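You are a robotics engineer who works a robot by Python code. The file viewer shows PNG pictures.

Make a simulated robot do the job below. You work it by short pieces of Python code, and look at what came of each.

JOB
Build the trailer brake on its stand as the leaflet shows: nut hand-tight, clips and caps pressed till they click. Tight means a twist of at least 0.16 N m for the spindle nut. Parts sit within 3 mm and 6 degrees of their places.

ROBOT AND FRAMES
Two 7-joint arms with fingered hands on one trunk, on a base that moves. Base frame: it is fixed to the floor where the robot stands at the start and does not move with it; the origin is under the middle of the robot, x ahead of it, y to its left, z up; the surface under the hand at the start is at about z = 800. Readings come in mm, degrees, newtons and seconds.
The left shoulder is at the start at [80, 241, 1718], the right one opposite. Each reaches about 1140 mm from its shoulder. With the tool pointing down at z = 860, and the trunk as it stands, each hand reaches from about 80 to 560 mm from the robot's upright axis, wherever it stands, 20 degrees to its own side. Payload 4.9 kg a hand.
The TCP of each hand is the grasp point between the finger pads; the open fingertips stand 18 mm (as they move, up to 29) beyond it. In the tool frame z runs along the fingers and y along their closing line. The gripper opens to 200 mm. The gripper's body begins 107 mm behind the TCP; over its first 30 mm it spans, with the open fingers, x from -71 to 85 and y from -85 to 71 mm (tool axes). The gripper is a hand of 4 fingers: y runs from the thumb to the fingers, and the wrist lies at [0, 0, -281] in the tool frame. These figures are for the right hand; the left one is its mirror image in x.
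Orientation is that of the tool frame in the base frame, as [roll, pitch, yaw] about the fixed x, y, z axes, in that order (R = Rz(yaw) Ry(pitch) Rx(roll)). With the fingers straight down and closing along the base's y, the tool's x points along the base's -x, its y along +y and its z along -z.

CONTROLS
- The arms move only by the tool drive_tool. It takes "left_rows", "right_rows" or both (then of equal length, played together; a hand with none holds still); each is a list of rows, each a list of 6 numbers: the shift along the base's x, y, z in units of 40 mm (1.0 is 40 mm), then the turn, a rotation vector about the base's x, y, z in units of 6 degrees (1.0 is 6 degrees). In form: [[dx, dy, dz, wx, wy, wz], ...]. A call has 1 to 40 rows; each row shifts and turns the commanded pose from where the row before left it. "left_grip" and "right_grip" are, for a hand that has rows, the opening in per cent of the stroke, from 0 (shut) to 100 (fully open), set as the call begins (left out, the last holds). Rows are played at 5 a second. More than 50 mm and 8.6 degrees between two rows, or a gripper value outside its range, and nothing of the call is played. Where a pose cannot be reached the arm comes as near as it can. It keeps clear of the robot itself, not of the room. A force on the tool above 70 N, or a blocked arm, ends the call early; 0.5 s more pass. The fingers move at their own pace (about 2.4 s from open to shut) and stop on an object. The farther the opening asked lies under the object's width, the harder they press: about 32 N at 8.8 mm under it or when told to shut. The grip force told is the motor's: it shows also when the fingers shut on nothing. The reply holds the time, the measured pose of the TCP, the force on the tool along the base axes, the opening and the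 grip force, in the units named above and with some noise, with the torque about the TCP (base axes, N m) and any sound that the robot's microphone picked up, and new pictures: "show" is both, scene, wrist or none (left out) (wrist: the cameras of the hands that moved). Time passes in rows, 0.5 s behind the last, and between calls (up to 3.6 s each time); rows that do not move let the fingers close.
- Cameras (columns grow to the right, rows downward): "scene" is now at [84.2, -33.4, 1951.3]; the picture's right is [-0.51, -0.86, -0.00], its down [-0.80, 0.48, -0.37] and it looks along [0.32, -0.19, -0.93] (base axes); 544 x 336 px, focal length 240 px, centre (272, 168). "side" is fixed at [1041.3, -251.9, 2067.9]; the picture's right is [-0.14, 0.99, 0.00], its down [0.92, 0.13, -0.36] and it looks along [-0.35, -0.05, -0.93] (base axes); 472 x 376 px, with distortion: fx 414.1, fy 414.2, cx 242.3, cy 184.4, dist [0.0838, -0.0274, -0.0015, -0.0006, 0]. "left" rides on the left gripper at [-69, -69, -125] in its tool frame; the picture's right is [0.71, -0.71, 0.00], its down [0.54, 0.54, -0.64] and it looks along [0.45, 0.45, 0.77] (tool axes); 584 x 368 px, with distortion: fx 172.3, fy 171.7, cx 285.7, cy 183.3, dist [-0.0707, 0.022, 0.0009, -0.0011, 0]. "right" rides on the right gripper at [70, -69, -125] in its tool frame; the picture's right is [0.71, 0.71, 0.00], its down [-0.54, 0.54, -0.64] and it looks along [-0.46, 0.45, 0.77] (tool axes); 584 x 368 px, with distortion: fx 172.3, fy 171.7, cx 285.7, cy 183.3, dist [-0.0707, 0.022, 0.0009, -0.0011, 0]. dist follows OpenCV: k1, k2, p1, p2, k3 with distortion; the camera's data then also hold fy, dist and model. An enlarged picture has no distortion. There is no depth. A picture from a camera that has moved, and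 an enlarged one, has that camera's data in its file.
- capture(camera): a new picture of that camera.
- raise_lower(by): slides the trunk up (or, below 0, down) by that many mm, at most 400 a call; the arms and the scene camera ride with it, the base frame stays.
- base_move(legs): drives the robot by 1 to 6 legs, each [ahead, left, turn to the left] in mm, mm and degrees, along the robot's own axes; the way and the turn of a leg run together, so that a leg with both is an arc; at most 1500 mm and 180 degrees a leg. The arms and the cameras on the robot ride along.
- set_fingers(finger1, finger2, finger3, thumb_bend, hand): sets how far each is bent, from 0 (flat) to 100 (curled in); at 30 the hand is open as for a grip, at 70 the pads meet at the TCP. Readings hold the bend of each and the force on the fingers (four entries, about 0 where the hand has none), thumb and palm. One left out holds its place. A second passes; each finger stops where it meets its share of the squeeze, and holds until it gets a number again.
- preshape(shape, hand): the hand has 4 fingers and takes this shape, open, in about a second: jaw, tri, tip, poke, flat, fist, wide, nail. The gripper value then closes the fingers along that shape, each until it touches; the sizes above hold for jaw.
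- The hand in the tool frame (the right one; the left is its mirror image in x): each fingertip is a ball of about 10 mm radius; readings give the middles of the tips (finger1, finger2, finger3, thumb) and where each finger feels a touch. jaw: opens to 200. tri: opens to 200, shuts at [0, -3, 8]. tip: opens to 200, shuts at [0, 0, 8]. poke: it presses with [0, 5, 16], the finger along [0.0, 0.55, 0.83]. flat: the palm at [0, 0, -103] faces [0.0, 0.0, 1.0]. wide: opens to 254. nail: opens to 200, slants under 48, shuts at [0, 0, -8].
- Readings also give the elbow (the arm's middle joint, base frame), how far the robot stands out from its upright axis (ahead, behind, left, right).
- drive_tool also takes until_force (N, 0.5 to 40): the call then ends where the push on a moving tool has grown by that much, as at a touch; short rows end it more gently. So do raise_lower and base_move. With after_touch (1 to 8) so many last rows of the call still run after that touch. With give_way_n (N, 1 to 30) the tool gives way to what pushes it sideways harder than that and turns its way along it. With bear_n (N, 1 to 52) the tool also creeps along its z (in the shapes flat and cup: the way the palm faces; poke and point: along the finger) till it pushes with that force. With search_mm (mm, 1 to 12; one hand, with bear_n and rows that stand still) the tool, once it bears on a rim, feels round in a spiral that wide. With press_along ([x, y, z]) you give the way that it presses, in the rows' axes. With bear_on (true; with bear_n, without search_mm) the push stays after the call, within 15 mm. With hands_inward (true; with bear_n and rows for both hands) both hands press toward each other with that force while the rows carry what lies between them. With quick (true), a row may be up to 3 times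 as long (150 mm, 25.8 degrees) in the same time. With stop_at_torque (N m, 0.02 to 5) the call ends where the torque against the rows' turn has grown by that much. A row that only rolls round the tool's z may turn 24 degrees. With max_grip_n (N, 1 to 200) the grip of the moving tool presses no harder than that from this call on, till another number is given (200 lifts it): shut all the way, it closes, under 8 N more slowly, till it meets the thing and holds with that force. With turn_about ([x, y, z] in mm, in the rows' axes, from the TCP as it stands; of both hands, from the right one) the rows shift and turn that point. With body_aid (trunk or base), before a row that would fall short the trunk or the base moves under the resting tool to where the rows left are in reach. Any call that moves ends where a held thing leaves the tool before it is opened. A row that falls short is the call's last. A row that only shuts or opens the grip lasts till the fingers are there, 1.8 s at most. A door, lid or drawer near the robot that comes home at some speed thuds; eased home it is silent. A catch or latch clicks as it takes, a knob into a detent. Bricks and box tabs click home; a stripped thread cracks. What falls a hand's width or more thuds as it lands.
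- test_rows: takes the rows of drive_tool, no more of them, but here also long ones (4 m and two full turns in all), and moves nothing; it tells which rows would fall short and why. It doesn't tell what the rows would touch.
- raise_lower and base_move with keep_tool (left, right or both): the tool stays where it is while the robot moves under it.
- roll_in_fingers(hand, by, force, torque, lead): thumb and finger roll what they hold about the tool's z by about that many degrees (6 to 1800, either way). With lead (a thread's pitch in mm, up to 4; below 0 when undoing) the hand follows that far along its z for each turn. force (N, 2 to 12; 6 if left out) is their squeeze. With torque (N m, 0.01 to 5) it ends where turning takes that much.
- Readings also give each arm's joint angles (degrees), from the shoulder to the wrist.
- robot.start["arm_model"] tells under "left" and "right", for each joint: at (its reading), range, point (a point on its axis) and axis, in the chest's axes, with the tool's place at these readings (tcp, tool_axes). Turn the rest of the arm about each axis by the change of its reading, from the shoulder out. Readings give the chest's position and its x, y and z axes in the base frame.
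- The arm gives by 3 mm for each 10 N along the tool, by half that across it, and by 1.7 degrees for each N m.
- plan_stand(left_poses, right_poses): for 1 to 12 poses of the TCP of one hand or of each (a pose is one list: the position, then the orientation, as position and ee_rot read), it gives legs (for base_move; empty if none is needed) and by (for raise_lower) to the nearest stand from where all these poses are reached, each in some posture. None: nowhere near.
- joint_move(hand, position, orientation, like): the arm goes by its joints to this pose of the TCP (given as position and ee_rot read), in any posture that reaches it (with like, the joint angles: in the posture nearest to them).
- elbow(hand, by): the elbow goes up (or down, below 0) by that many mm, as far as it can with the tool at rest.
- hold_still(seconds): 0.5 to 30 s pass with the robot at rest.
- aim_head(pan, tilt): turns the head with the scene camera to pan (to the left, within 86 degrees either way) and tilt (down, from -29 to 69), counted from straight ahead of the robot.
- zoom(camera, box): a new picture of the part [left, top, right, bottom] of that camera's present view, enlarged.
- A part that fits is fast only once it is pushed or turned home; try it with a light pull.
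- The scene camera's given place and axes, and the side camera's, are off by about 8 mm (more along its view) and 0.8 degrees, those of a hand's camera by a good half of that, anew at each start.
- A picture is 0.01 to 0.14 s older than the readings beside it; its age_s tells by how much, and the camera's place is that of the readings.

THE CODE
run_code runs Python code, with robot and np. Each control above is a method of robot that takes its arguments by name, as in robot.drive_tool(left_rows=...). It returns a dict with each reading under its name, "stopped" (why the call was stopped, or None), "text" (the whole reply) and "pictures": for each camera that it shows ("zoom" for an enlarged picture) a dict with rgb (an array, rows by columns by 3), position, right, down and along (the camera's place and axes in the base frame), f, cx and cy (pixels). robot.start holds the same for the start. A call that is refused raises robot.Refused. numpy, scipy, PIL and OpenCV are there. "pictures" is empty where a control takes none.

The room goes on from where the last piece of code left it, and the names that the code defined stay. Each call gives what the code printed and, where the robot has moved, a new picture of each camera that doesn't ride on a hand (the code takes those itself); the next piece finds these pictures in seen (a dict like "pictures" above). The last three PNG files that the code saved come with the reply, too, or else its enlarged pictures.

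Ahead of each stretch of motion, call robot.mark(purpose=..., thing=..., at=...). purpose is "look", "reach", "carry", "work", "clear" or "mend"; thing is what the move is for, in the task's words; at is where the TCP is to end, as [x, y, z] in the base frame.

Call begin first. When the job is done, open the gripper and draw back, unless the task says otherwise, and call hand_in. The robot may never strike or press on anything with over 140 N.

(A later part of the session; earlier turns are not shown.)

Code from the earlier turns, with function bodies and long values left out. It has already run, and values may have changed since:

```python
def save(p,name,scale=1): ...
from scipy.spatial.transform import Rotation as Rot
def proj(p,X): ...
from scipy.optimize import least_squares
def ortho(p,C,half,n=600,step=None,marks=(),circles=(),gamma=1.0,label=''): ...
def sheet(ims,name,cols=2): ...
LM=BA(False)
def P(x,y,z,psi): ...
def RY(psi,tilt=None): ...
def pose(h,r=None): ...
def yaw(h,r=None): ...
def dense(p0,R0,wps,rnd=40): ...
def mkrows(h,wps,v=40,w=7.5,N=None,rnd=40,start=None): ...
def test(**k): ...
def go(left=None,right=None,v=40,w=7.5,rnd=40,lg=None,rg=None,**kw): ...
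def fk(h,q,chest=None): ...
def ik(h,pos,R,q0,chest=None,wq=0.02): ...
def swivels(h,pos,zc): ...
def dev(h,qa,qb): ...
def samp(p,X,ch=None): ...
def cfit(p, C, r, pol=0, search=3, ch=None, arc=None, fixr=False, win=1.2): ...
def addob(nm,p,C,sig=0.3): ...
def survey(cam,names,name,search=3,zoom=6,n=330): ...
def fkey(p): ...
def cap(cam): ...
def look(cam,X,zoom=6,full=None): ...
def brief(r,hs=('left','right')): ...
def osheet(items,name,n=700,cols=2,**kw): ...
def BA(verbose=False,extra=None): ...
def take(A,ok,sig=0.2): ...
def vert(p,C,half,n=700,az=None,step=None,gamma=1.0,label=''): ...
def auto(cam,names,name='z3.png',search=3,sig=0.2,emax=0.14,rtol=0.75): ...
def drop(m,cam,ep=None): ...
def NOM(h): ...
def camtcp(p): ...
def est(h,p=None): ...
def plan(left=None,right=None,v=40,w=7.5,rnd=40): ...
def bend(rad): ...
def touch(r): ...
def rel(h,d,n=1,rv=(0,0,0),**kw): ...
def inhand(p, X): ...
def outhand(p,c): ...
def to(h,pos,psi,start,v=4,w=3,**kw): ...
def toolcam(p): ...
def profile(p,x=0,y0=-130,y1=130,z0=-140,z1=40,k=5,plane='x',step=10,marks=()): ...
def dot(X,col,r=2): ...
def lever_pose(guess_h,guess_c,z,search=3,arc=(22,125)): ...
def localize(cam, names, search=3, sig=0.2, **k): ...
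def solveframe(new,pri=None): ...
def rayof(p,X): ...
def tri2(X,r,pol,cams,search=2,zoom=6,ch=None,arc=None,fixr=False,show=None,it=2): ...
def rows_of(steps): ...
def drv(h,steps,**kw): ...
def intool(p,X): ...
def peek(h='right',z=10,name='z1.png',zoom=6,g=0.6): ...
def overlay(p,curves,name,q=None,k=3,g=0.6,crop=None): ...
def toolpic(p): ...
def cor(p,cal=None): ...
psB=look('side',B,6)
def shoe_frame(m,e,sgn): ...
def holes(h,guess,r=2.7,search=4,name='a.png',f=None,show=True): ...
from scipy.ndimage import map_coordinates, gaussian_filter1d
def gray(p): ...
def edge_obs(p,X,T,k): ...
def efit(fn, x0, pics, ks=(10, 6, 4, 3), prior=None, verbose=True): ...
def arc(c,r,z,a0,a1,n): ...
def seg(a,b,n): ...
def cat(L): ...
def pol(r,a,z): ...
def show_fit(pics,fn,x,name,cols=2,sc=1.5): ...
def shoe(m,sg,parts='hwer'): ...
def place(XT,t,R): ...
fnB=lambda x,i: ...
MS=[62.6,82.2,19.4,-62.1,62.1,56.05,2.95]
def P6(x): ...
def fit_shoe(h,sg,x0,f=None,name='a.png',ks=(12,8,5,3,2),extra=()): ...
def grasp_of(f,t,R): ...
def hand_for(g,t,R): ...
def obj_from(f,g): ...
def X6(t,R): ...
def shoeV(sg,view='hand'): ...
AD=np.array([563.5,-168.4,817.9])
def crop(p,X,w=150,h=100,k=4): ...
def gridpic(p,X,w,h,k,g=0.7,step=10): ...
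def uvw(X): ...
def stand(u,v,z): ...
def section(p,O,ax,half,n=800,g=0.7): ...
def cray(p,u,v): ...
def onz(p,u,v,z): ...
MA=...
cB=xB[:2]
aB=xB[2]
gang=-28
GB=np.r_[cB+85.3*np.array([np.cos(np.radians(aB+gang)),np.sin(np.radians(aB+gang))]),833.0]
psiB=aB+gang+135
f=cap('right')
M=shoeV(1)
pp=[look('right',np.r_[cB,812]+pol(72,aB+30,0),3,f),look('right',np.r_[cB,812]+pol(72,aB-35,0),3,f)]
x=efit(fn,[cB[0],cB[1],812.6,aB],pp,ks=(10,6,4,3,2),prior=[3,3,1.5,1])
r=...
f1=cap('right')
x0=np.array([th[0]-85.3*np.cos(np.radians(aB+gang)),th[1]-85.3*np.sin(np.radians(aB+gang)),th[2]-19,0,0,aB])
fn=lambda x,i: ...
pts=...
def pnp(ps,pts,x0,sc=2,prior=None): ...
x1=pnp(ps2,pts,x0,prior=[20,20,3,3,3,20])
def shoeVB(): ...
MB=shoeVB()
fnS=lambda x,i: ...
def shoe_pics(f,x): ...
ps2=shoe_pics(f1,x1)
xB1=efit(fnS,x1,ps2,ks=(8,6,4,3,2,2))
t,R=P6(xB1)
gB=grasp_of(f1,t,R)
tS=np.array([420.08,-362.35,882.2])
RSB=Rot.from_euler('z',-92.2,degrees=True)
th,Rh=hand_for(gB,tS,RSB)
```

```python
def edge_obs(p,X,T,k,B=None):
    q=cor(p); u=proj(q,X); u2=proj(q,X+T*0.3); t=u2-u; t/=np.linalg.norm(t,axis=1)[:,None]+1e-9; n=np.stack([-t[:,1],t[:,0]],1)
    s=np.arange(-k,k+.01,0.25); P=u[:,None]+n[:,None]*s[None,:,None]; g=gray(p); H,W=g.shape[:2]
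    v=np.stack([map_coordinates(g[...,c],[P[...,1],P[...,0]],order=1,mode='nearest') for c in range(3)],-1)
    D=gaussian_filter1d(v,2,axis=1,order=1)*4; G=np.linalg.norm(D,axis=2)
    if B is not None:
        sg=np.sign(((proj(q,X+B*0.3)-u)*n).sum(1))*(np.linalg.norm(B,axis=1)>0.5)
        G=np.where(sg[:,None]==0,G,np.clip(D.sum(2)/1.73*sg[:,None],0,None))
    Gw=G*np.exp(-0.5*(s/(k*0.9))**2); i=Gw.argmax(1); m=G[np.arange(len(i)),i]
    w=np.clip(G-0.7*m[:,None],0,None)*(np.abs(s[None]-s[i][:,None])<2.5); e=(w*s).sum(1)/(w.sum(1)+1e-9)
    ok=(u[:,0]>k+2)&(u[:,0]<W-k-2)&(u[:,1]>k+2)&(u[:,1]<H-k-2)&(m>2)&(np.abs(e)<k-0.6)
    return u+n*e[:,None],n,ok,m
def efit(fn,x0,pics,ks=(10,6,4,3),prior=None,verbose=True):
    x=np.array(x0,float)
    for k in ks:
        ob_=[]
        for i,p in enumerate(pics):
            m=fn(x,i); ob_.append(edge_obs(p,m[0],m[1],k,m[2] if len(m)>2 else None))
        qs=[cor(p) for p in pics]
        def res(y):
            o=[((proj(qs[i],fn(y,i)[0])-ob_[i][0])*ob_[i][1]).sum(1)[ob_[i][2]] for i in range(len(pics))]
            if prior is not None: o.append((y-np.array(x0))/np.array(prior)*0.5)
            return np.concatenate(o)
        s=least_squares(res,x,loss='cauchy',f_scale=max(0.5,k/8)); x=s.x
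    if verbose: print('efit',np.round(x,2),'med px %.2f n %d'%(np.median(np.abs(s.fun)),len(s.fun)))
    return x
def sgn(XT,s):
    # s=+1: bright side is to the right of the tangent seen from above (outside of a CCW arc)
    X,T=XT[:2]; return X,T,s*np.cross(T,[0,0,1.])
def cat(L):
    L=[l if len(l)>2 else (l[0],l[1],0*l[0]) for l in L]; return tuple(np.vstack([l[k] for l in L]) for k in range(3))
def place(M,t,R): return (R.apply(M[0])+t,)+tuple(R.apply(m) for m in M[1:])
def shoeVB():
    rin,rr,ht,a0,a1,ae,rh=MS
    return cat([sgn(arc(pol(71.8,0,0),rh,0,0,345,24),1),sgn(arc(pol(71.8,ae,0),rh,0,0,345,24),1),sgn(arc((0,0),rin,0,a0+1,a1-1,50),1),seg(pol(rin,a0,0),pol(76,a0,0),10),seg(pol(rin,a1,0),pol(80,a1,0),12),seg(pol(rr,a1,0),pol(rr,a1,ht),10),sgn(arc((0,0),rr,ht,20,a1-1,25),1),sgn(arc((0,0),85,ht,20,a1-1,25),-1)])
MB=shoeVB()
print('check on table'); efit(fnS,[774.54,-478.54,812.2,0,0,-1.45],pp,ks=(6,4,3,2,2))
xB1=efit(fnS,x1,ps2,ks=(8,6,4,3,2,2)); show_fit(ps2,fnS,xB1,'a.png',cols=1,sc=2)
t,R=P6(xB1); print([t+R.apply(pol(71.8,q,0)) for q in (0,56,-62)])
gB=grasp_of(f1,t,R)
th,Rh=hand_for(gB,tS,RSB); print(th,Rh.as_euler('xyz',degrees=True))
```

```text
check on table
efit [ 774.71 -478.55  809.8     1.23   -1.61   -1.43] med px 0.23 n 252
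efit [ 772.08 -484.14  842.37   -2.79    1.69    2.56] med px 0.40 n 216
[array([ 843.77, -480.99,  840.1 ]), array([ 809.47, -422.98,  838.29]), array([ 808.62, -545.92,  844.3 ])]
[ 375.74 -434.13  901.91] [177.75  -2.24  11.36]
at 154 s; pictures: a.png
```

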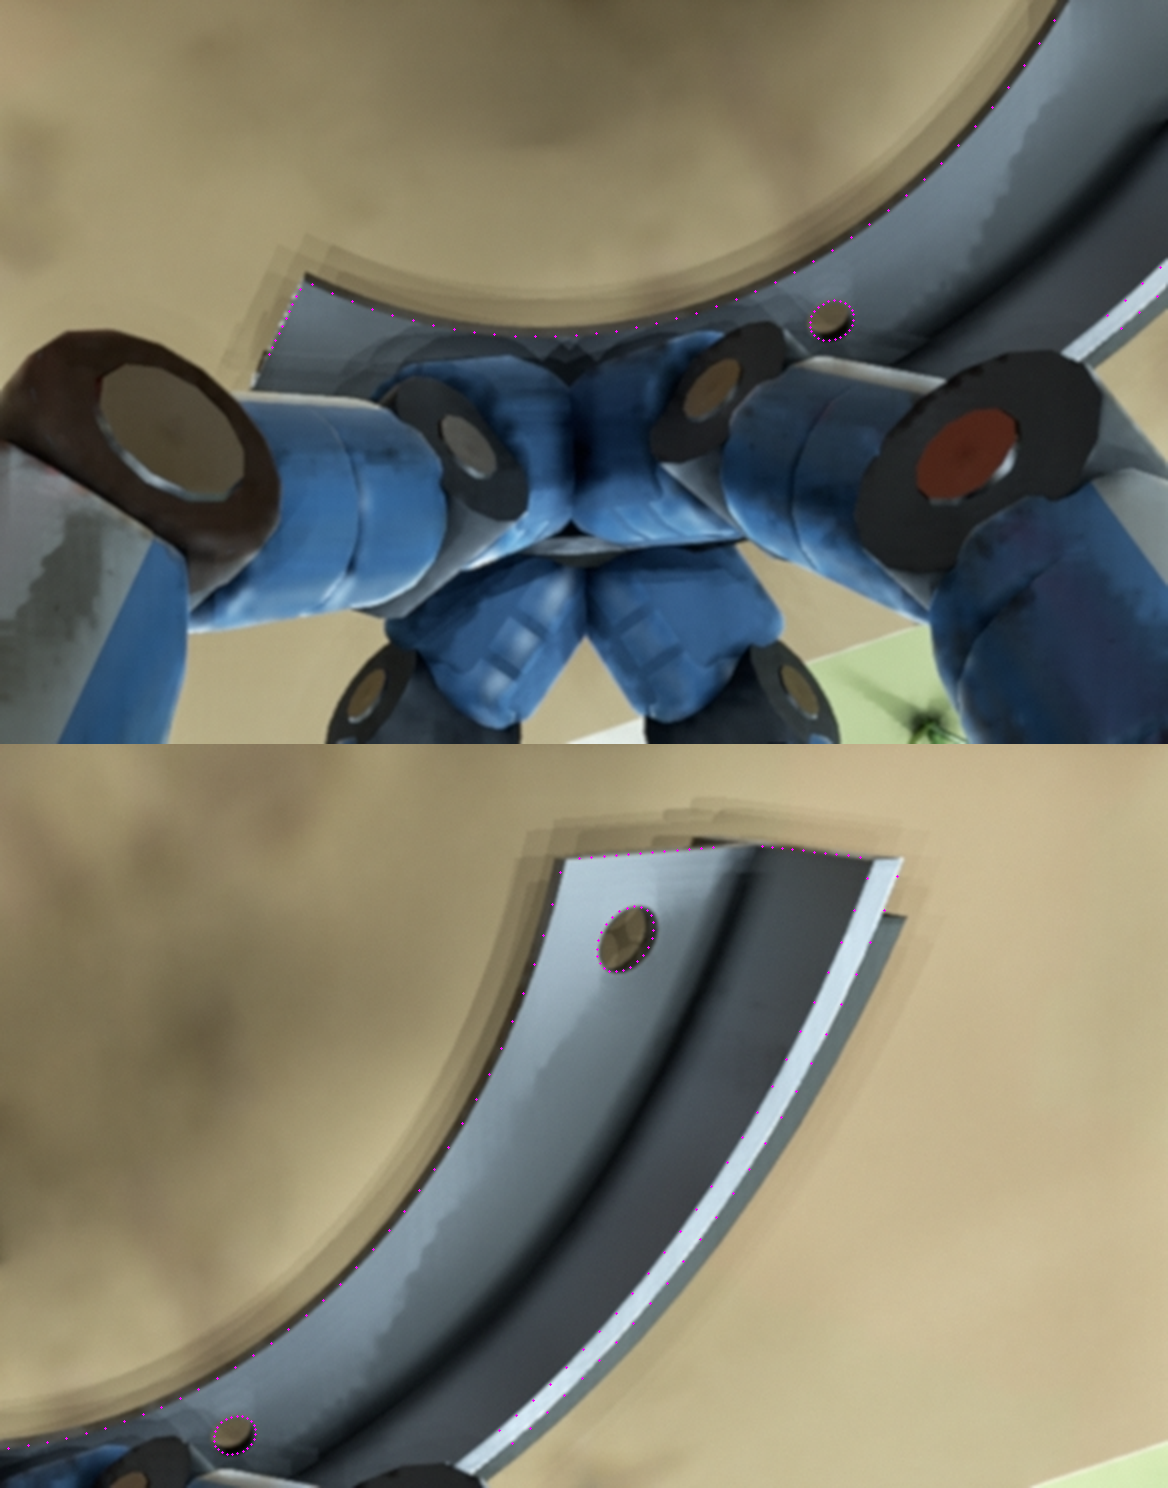

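```python
def shoeP(m,side=False):
    rin,rr,ht,a0,a1,ae,rh,ro,rp=m
    return cat([sgn(arc(pol(rp,0,0),rh,0,0,345,24),1),sgn(arc(pol(rp,ae,0),rh,0,0,345,24),1),sgn(arc((0,0),rin,0,a0+1,a1-1,50),1),seg(pol(rin,a0,0),pol(76,a0,0),10),seg(pol(rin,a1,0),pol(76 if side else 80,a1,0),12),seg(pol(rr,a1,0),pol(rr,a1,ht),10),sgn(arc((0,0),rr,ht,20,a1-1,25),1),sgn(arc((0,0),ro,ht,20,a1-1,25),-1)])
def fnC(x,i):
    if i<2: return place(shoeP(x[8:]),x[:3],Rot.from_euler('z',x[3],degrees=True))
    return place(shoeP(x[8:],True),np.r_[x[4:6],812.6],Rot.from_euler('z',x[6],degrees=True))
xc=efit(fnC,[774.54,-478.54,812.2,-1.45,cB[0],cB[1],aB,0]+MS+[85,71.8],pp+[psB],ks=(4,3,2,2),prior=[3,3,3,2,3,3,2,1]+[1,1,1,1,1,1,1,1,0.2])
MB=shoeP(xc[8:])
print('check on table'); efit(fnS,[774.54,-478.54,812.2,0,0,-1.45],pp,ks=(6,4,3,2,2))
xB1=efit(fnS,x1,ps2,ks=(8,6,4,3,2,2)); show_fit(ps2,fnS,xB1,'a.png',cols=1,sc=2)
t,R=P6(xB1); print([t+R.apply(pol(71.8,q,0)) for q in (0,56,-62)])
gB=grasp_of(f1,t,R)
th,Rh=hand_for(gB,tS,RSB); print(th,Rh.as_euler('xyz',degrees=True))
```

```text
efit [ 775.29 -478.08  811.14   -1.86  775.34 -480.01   -1.39   -0.     62.2    81.71   19.36  -62.33   62.77   56.64    2.87   84.43   71.42] med px 0.17 n 450
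check on table
efit [ 775.26 -478.45  810.8     0.97   -0.36   -1.65] med px 0.17 n 255
efit [ 772.66 -483.54  843.16   -3.55    2.55    2.08] med px 0.23 n 214
[array([ 844.33, -481.05,  839.81]), array([ 810.5 , -422.77,  837.7 ]), array([ 808.69, -545.61,  845.41])]
[ 375.59 -433.6   901.68] [176.71  -2.74  11.88]
at 154 s; pictures: a.png
```

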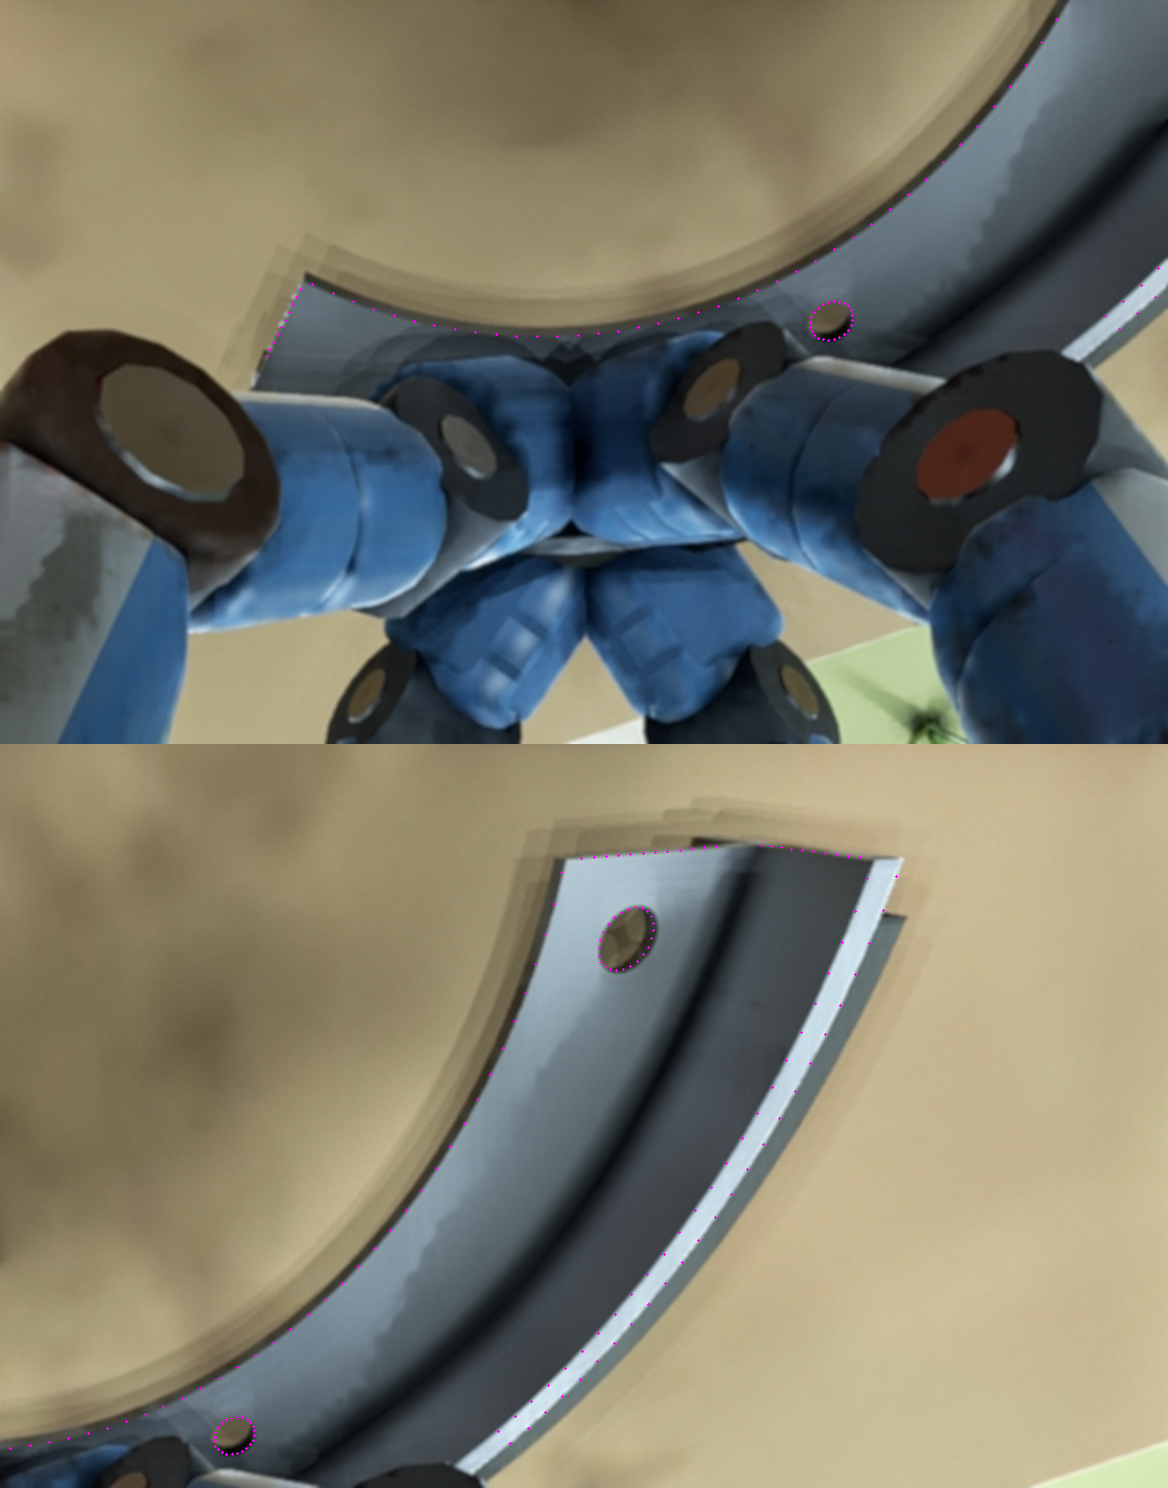

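```python
def hand_sph(h,rho=(12,12,12,12),nail=False):
    L=[]; sx=1 if h=='right' else -1
    for r_,d in zip(rho,([sx,0],[0,1],[-sx,0],[0,-1])):
        if r_>112: P=[(r_,8-(r_-110)*0.58),(r_-14,-17-(r_-110)*0.55),(94+(r_-110)*0.15,-60),(55,-107)]
        elif nail: P=[(r_,-8),(r_+28,-17),(r_+54,-52),(55,-107)]
        else: P=[(r_,8),(r_+np.interp(r_,[10,50,110],[15,13,0]),-18),(np.interp(r_,[11,35,51,110],[53.5,73,84,94]),-50),(55,-107)]
        rad=[11,11,13,16]
        for j in range(3):
            for s in np.linspace(0,1,6):
                a=np.array(P[j])*(1-s)+np.array(P[j+1])*s; L.append([a[0]*d[0],a[0]*d[1],a[1],rad[j]*(1-s)+rad[j+1]*s])
        L+= [[55*d[0],55*d[1],-125,18],[48*d[0],48*d[1],-145,18]]
    for a in np.radians(np.arange(0,360,20)):
        L+=[[45*np.cos(a),45*np.sin(a),z,14] for z in (-117,-135,-152)]
    L+=[[0,0,-117,14],[20,0,-117,14],[-20,0,-117,14],[0,20,-117,14],[0,-20,-117,14]]
    L+=[[0,0,z,48] for z in (-190,-220,-250,-281)]+[[sx*(70+4),-69-4,-135,20],[sx*52,-52,-170,18]]
    return np.array(L,float)
LA=np.array([352,-492,801.]); LB=np.array([505,-498,1065.])
def d_leaf(P):
    e=LB-LA; Ln=np.linalg.norm(e); e=e/Ln; w=np.array([0,-1,0.])-e*(-e[1]); w/=np.linalg.norm(w); n=np.cross(e,w); n*=np.sign(n[0]); d=P-LA
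    a=d@e;b=d@w;c=d@n
    return np.sqrt(np.maximum(0,np.maximum(-a,a-Ln))**2+np.maximum(0,np.maximum(-b,b-420))**2+np.maximum(0,np.maximum(-c,c-4))**2)
def d_cyl(P,c,r,z1,z0=790):
    dr=np.linalg.norm(P[:,:2]-np.array(c)[:2],axis=1)-r; dz=np.maximum(P[:,2]-z1,z0-P[:,2])
    return np.where((dr>0)|(dz>0),np.hypot(np.maximum(dr,0),np.maximum(dz,0)),np.maximum(dr,dz))
SPc=(420.08,-362.35)
OBST={'leaf':d_leaf,'spindle':lambda P:np.min([d_cyl(P,SPc,13,981.6),d_cyl(P,SPc,17.5,922),d_cyl(P,SPc,21,896),d_cyl(P,SPc,25,888)],0)}
def clear(h,wps,rho=(12,)*4,load=None,nail=False,start=None,rnd=25,extra={},v=15):
    H=hand_sph(h,rho,nail); rows=mkrows(h,wps,v,3,rnd=rnd,start=start or est(h)); t,R=start or est(h); out={}
    for rw in [[0]*6]+rows:
        t=t+np.array(rw[:3])*40; R=Rot.from_rotvec(np.radians(np.array(rw[3:])*6))*R
        for nm,S_ in (('hand',H),('load',load)):
            if S_ is None: continue
            P=t+R.apply(S_[:,:3])
            for o,fn_ in {**OBST,**extra}.items():
                d=fn_(P)-S_[:,3]; i=d.argmin()
                if (nm,o) not in out or d[i]<out[(nm,o)][0]: out[(nm,o)]=(d[i],t.copy(),S_[i,:3])
    for k_,v_ in out.items(): print(k_,'%.1f'%v_[0],'tcp',np.round(v_[1]),'pt',np.round(v_[2]))
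xm=xB1.copy(); xm[3:5]=(-3.1,2.1); xm[:3]=(772.4,-483.8,842.7); xm[5]=2.3
gB=grasp_of(f1,*P6(xm)); th,Rh=hand_for(gB,tS,RSB)
LS=np.vstack([arc((0,0),r_,z_,-62,62,25)[0] for r_,z_ in ((62.5,-2),(89,-12),(82,-12),(89,19))]); LS=np.c_[gB[0]+gB[1].apply(LS),np.zeros(len(LS))]
cur=est('right',f1); Rz=lambda a,R: Rot.from_euler('z',a,degrees=True)*R
wpB=[([790,-470,965],Rz(-12,cur[1])),([560,-385,1040],Rz(25,Rh)),([410,-412,1035],Rz(2,Rh)),(th+[0,0,85],Rh),(th+[0,0,30],Rh)]
clear('right',wpB,load=LS,rnd=35,extra={'lefthand':lambda P:d_cyl(P,(563,-168),100,1200)}); clear('right',[(th,Rh)],rho=(24,)*4,start=(th+[0,0,100],Rh))
test(right=wpB,rnd=35)
```

```text
('hand', 'leaf') 43.3 tcp [ 473. -401. 1037.] pt [  0.  54. -50.]
('hand', 'spindle') 33.0 tcp [ 376. -434.  932.] pt [ 54.   0. -50.]
('hand', 'lefthand') -2.9 tcp [ 546. -389. 1038.] pt [  74.  -73. -135.]
('load', 'leaf') 43.1 tcp [ 376. -434.  932.] pt [35. 24. 34.]
('load', 'spindle') 23.0 tcp [ 444. -406. 1036.] pt [-23. -42.  29.]
('load', 'lefthand') 57.0 tcp [ 546. -389. 1038.] pt [103. -21.  25.]
('hand', 'leaf') 30.1 tcp [ 376. -434.  902.] pt [ 0. 33. -8.]
('hand', 'spindle') 29.8 tcp [ 376. -434.  902.] pt [ 59.   0. -84.]
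20 rows: every row is in reach
right fingertips at the last pose, as now bent (base frame): [[386.0, -429.0, 926.0], [378.0, -445.0, 925.0], [366.0, -438.0, 925.0], [374.0, -421.0, 925.0]]
at 154 s; pictures: scene, side
```

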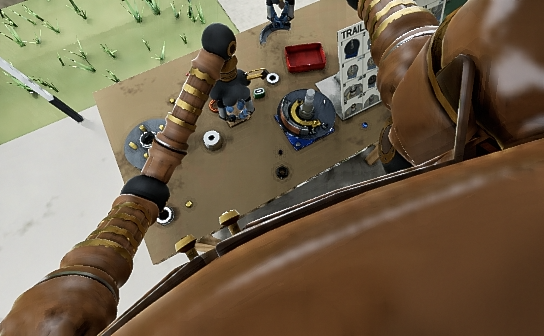

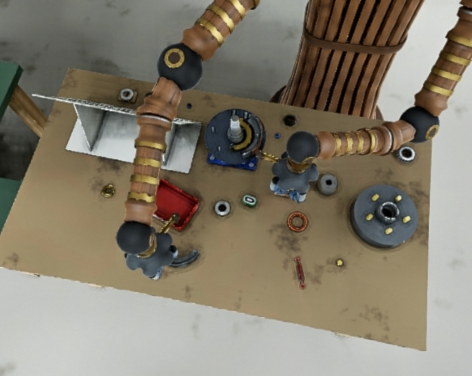

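```python
r=go(right=wpB,rnd=35,v=36)
f2=cap('right'); print(camtcp(f2)[0])
x0=X6(*obj_from(f2,gB)); print(x0)
ps2=shoe_pics(f2,x0)
xB2=efit(fnS,x0,ps2,ks=(10,8,6,4,3,2,2)); show_fit(ps2,fnS,xB2,'a.png',cols=1,sc=2)
t,R=P6(xB2); print([t+R.apply(pol(71.42,q,0)) for q in (0,56.64,-62)])
ims=[]
for n in ['HR_top','FR_top']:
    B_=np.r_[LM[n][:2],870.0]; p=look('right',B_,6,f2); ims.append(ortho(p,B_,10,400,circles=[(B_,2.4)],marks=[B_+[0,0,k] for k in (5,10,15)],gamma=0.6,label=n))
p=look('right',[420,-362,981.6],3,f2); ims.append(ortho(p,LM['sp_top'],16,400,circles=[(LM['sp_top'],12)]))
for n in ['FL_top','HL_top','s1_top']:
    C=LM[n]; p=look('right',C,6,f2); ims.append(ortho(p,C,10,400,circles=[(C,2)],gamma=0.6,label=n))
sheet(ims,'b.png',3)
ps=look('side',[430,-400,900],6); save(ps,'c.png',2)
```

```text
> right joints allow a turn about the tool's z of: [60.0, -310.0]
t=159.0 right [374.6, -435.3, 932.6] [177.6, -2.4, 11.6] F [-0.2, -0.2, -2.1] T [-0.01, 0.05, -0.01] w 12.6 g 31.9
    bend [71.0, 71.0, 70.0, 67.0] ff [35.8, 33.0, 32.2, 0.0, 37.8, 0.0] tips [[11.3, -1.8, 5.5], [-4.5, 9.9, 5.7], [-11.0, 3.2, 5.9], [0.5, -12.4, 5.7]] j [101.4, 79.0, -107.0, 142.7, 66.5, -88.0, 121.8] el [32.3, -675.4, 1235.8]
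[ 374.53 -432.83  932.99]
[ 419.   -361.3   913.57    0.31    0.15  -92.29]
efit [ 421.13 -363.4   910.79   -1.24    0.44  -93.96] med px 0.25 n 235
[array([ 416.2 , -434.63,  912.38]), array([ 477.93, -406.7 ,  911.3 ]), array([ 355.91, -392.48,  911.92])]
at 159 s; pictures: scene, side, a.png, b.png, c.png
```

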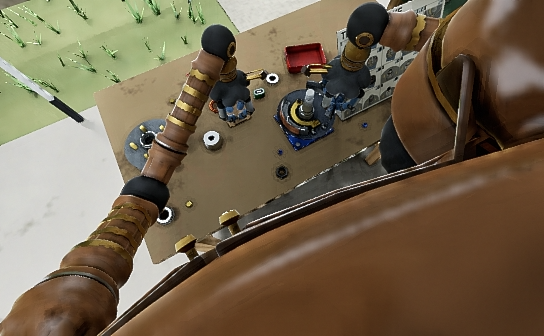

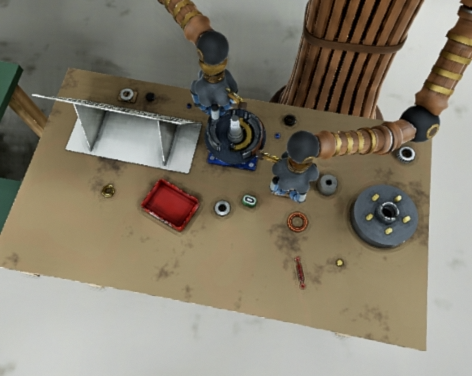

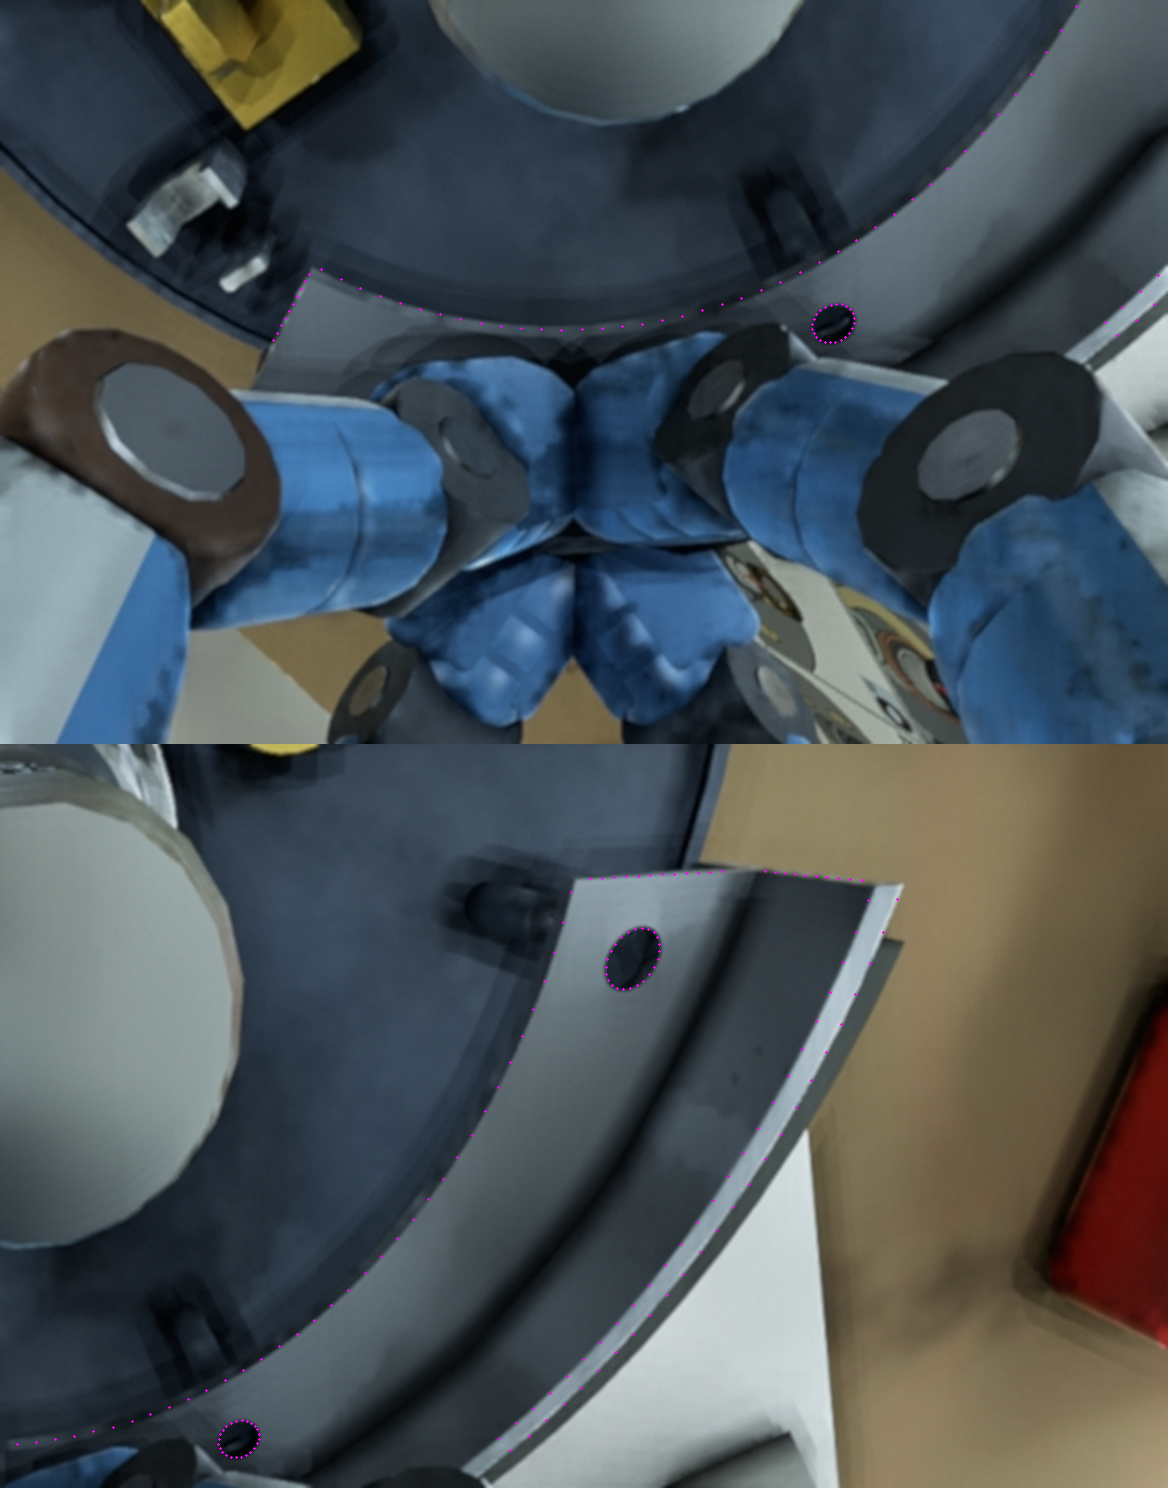

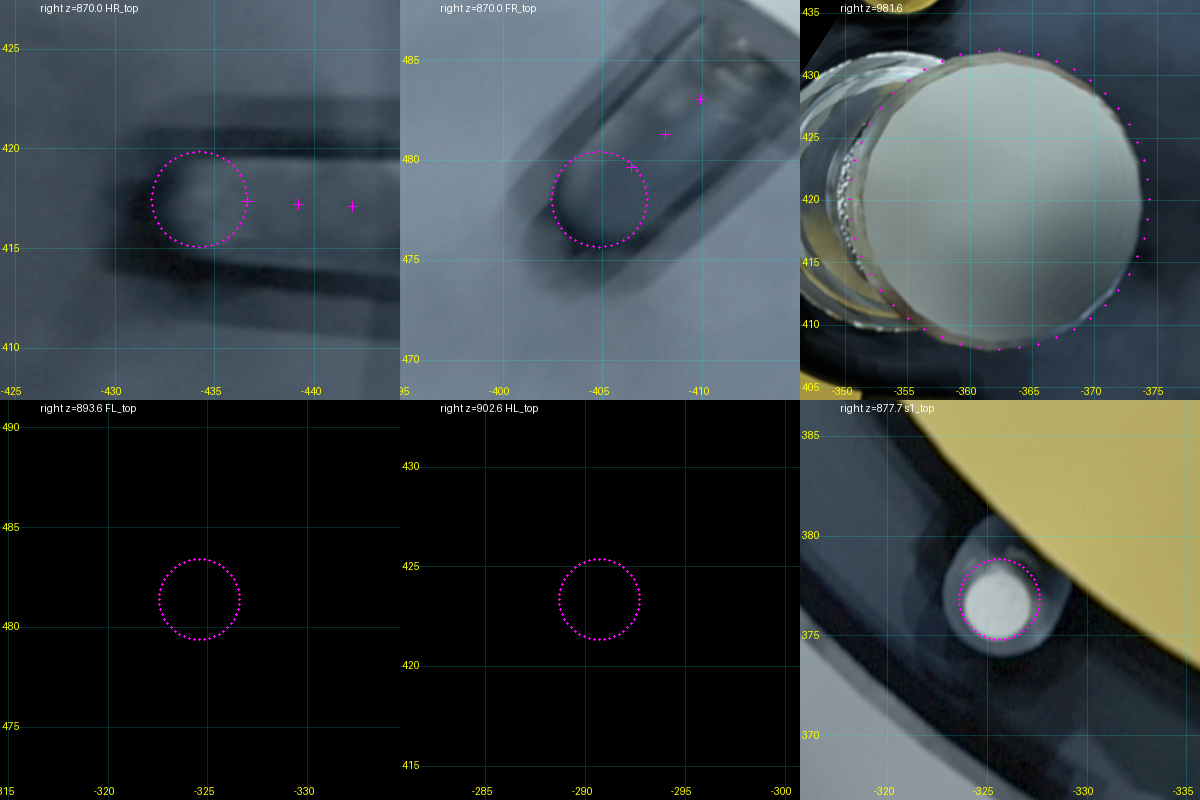

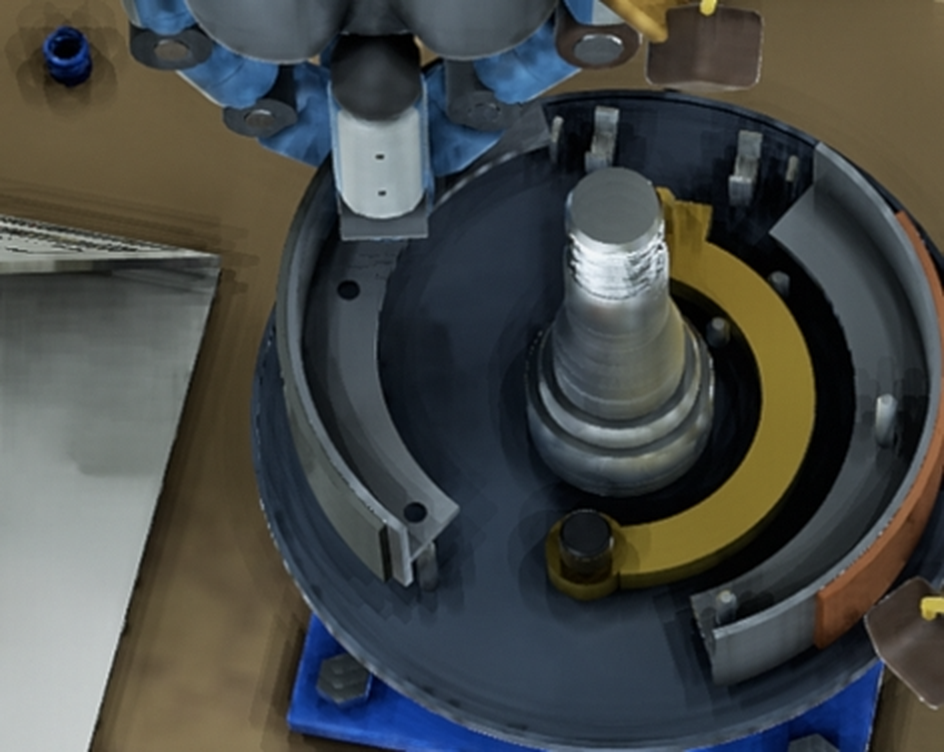

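```python
sh=[]
Hm=tri2(t+R.apply(pol(71.42,0,0)),2.9,1,['side','right'],search=2,show=sh)
He=tri2(t+R.apply(pol(71.42,56.64,0)),2.9,1,['side','right'],search=2,show=sh)
sheet(sh,'a.png',4)
print(Hm,He,LM['HR_top'],LM['FR_top'])
```

```text
tri [ 416.24 -434.81  912.23] miss [0.04 0.04] [('side', np.float64(2.98), 0.02), ('right', np.float64(2.99), 0.02)]
tri [ 477.7  -406.44  911.95] miss [0. 0.] [('side', np.float64(2.98), 0.03), ('right', np.float64(3.03), 0.01)]
[ 416.24 -434.81  912.23] [ 477.7  -406.44  911.95] [ 417.47 -434.22  903.54] [ 478.05 -404.83  893.46]
at 159 s; pictures: a.png
```

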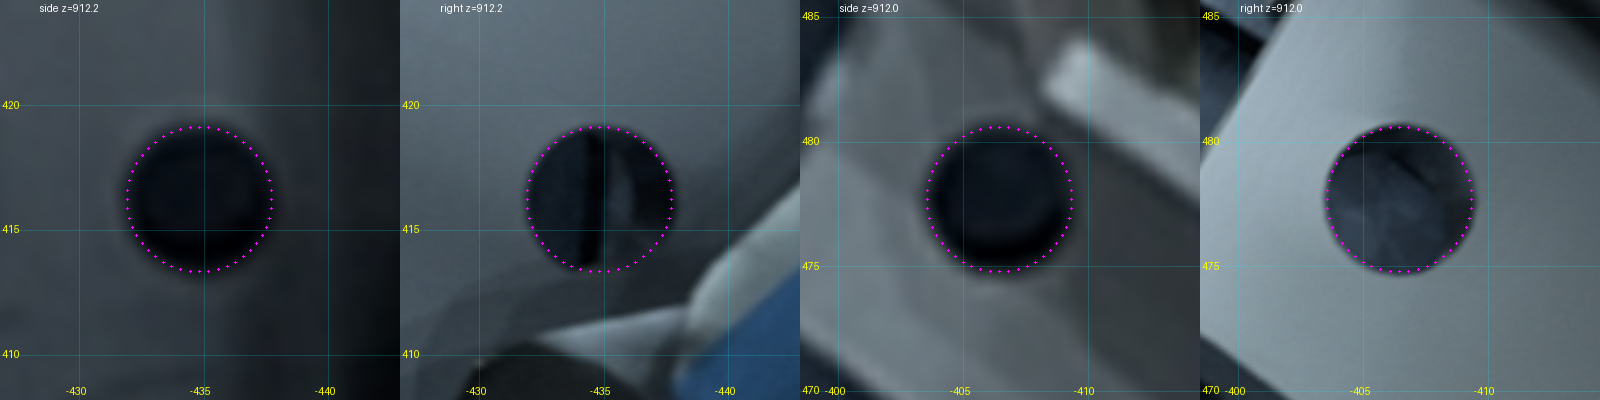

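```python
r=drv('right',[[0.5,-0.3,-1,0,0,0.7],[0.3,-0.15,-2,0,0,0.4]]+[[0,0,-2.5]]*10+[[0,0,-1.5]]*3,until_force=4)
f3=cap('right'); print(camtcp(f3)[0])
ps=look('side',[430,-400,890],6); save(ps,'c.png',2)
p=look('right',[450,-420,885],3,f3); save(p,'a.png',2)
```

```text
STOPPED: stopped in row 15 (right hand): the force on the tool changed by as much as was asked; the commanded pose now lies on the row's line, as far along as the tool got
  > right joints allow a turn about the tool's z of: [60.0, -270.0]
  > stopped in row 15 (right hand): the force on the tool changed by as much as was asked; the commanded pose now lies on the row's line, as far along as the tool got
t=162.4 right [376.5, -434.9, 902.7] [177.3, -2.6, 12.5] F [-1.9, -0.2, -1.1] T [0.02, 0.01, 0.01] w 12.8 g 32.0
    bend [71.0, 71.0, 70.0, 67.0] ff [39.0, 36.7, 34.9, 0.1, 42.0, 0.1] tips [[11.3, -1.8, 5.5], [-2.8, 10.2, 6.1], [-11.0, 3.2, 5.9], [0.5, -12.4, 5.7]] j [101.8, 77.1, -111.0, 141.0, 61.9, -86.4, 119.9] el [24.1, -671.4, 1218.4]
right_touch: [[7.7, 2.2, 7.5], [-0.1, 4.7, 6.3], [-6.9, -1.5, 5.8], [-2.8, -8.9, 4.7]]
[ 376.42 -433.86  902.26]
at 162 s; pictures: scene, side, c.png, a.png
```

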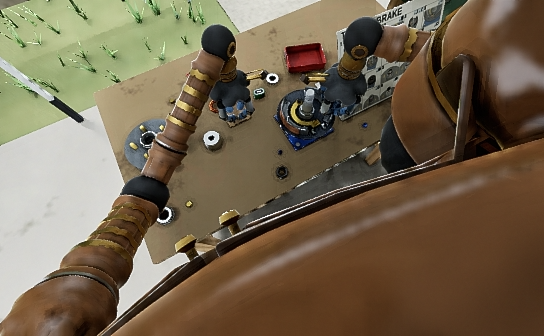

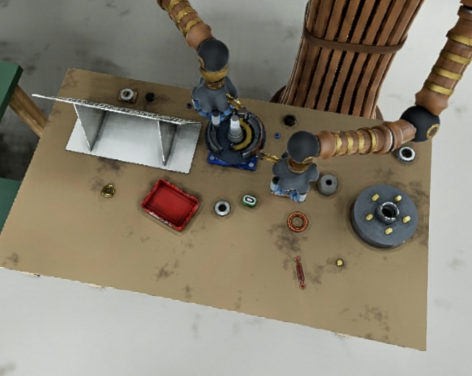

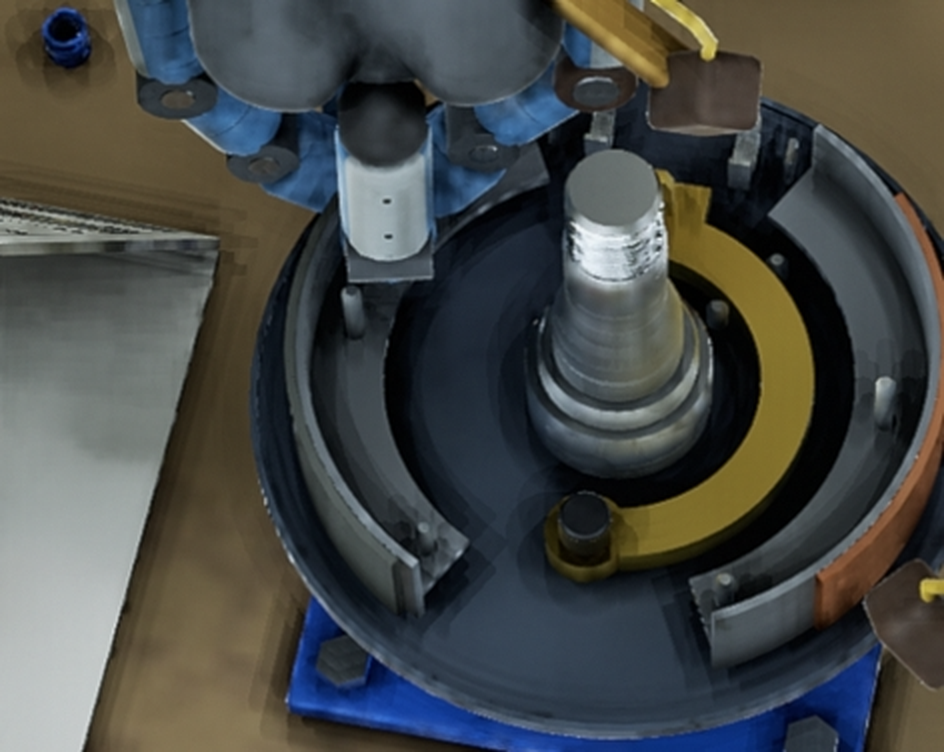

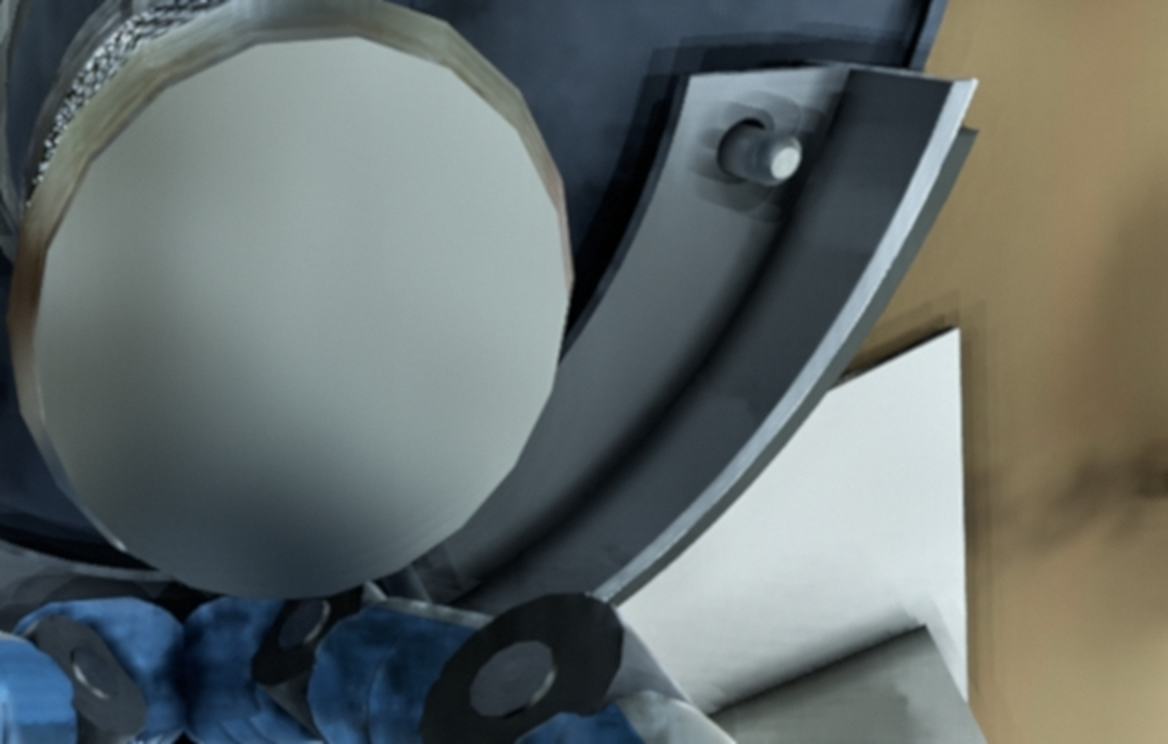

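```python
cur=est('right')
wp=[(cur[0]+[0,0,52],cur[1]),([296,-600,905],100)]
clear('right',wp,rho=(23,)*4)
test(right=wp,rnd=25)
cur=est('right'); a=plan(right=wp+[([296,-546,803],100)],rnd=25); print(robot.test_rows(**a)['text'])
```

```text
('hand', 'leaf') 29.7 tcp [ 376. -434.  902.] pt [  0.  43. -24.]
('hand', 'spindle') 29.8 tcp [ 376. -434.  902.] pt [ 58.   0. -84.]
16 rows: every row is in reach
right fingertips at the last pose, as now bent (base frame): [[293.0, -590.0, 899.0], [307.0, -602.0, 898.0], [301.0, -611.0, 898.0], [285.0, -603.0, 899.0]]
every row is in reach
right fingertips at the last pose, as now bent (base frame): [[293.0, -536.0, 797.0], [307.0, -548.0, 796.0], [301.0, -557.0, 796.0], [285.0, -549.0, 797.0]]
at 162 s; pictures: scene, side
```

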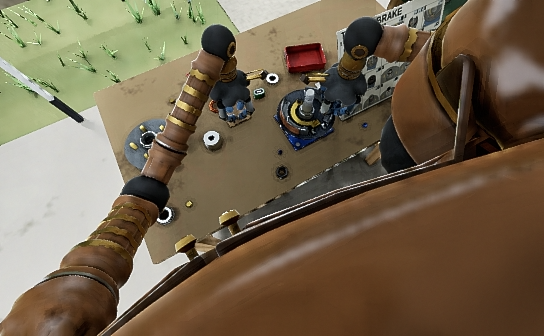

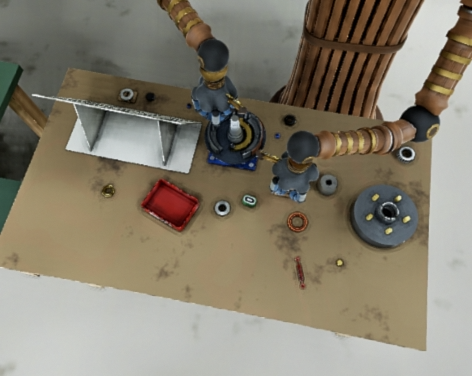

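```python
robot.mark(purpose='clear',thing='right brake shoe',at=[296,-600,905])
r=drv('right',[[0,0,0]]*2,right_grip=12)
r=go(right=wp,rnd=25)
ps=look('side',[420,-370,882],6); save(ps,'a.png',2)
pf=look('scene',[420,-370,882],5)
fn=lambda x,i: place(MA,*P6(x))
x=efit(fn,[420.08,-362.35,882.3,0,0,-92.2],[ps],ks=(3,2.5,2),prior=[1,1,1,1,1,1])
f=cap('left'); pl=look('left',AD,5,f); save(pl,'b.png',2); save(pf,'c.png',2)
```

```text
> right joints allow a turn about the tool's z of: [60.0, -270.0]
t=164.1 right [377.5, -436.9, 901.8] [177.3, -2.7, 12.8] F [-0.2, -0.6, 2.9] T [0.03, 0.01, 0.01] w 23.2 g 0.0
    bend [66.0, 66.0, 66.0, 65.0] ff [0.0, 0.0, 0.1, 0.0, 2.1, 0.0] tips [[21.2, -0.1, 7.9], [-1.3, 21.1, 7.8], [-20.9, 0.7, 8.6], [0.5, -20.6, 6.8]] j [101.8, 77.1, -111.0, 141.1, 61.8, -86.4, 120.0] el [28.7, -671.8, 1216.9]
right_touch: [-, -, -, [-5.4, -20.7, 18.6]]
  > right joints allow a turn about the tool's z of: [160.0, -180.0]
t=167.8 right [295.4, -601.5, 902.6] [179.9, 0.2, 99.8] F [-0.3, -0.6, -0.5] T [0.0, 0.02, 0.03] w 24.1 g 0.0
    bend [65.0, 65.0, 66.0, 65.0] ff [0.0, 0.1, 0.0, 0.0, 0.0, 0.1] tips [[21.6, 0.1, 8.1], [-0.4, 20.4, 8.4], [-20.9, 0.7, 8.6], [-0.2, -21.7, 7.7]] j [107.0, 109.2, -126.8, 129.9, 81.1, -49.7, 10.0] el [-16.1, -660.4, 1457.2]
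efit [ 420.36 -362.46  882.42   -0.27   -0.02  -92.05] med px 0.23 n 156
at 168 s; pictures: scene, side, a.png, b.png, c.png
```

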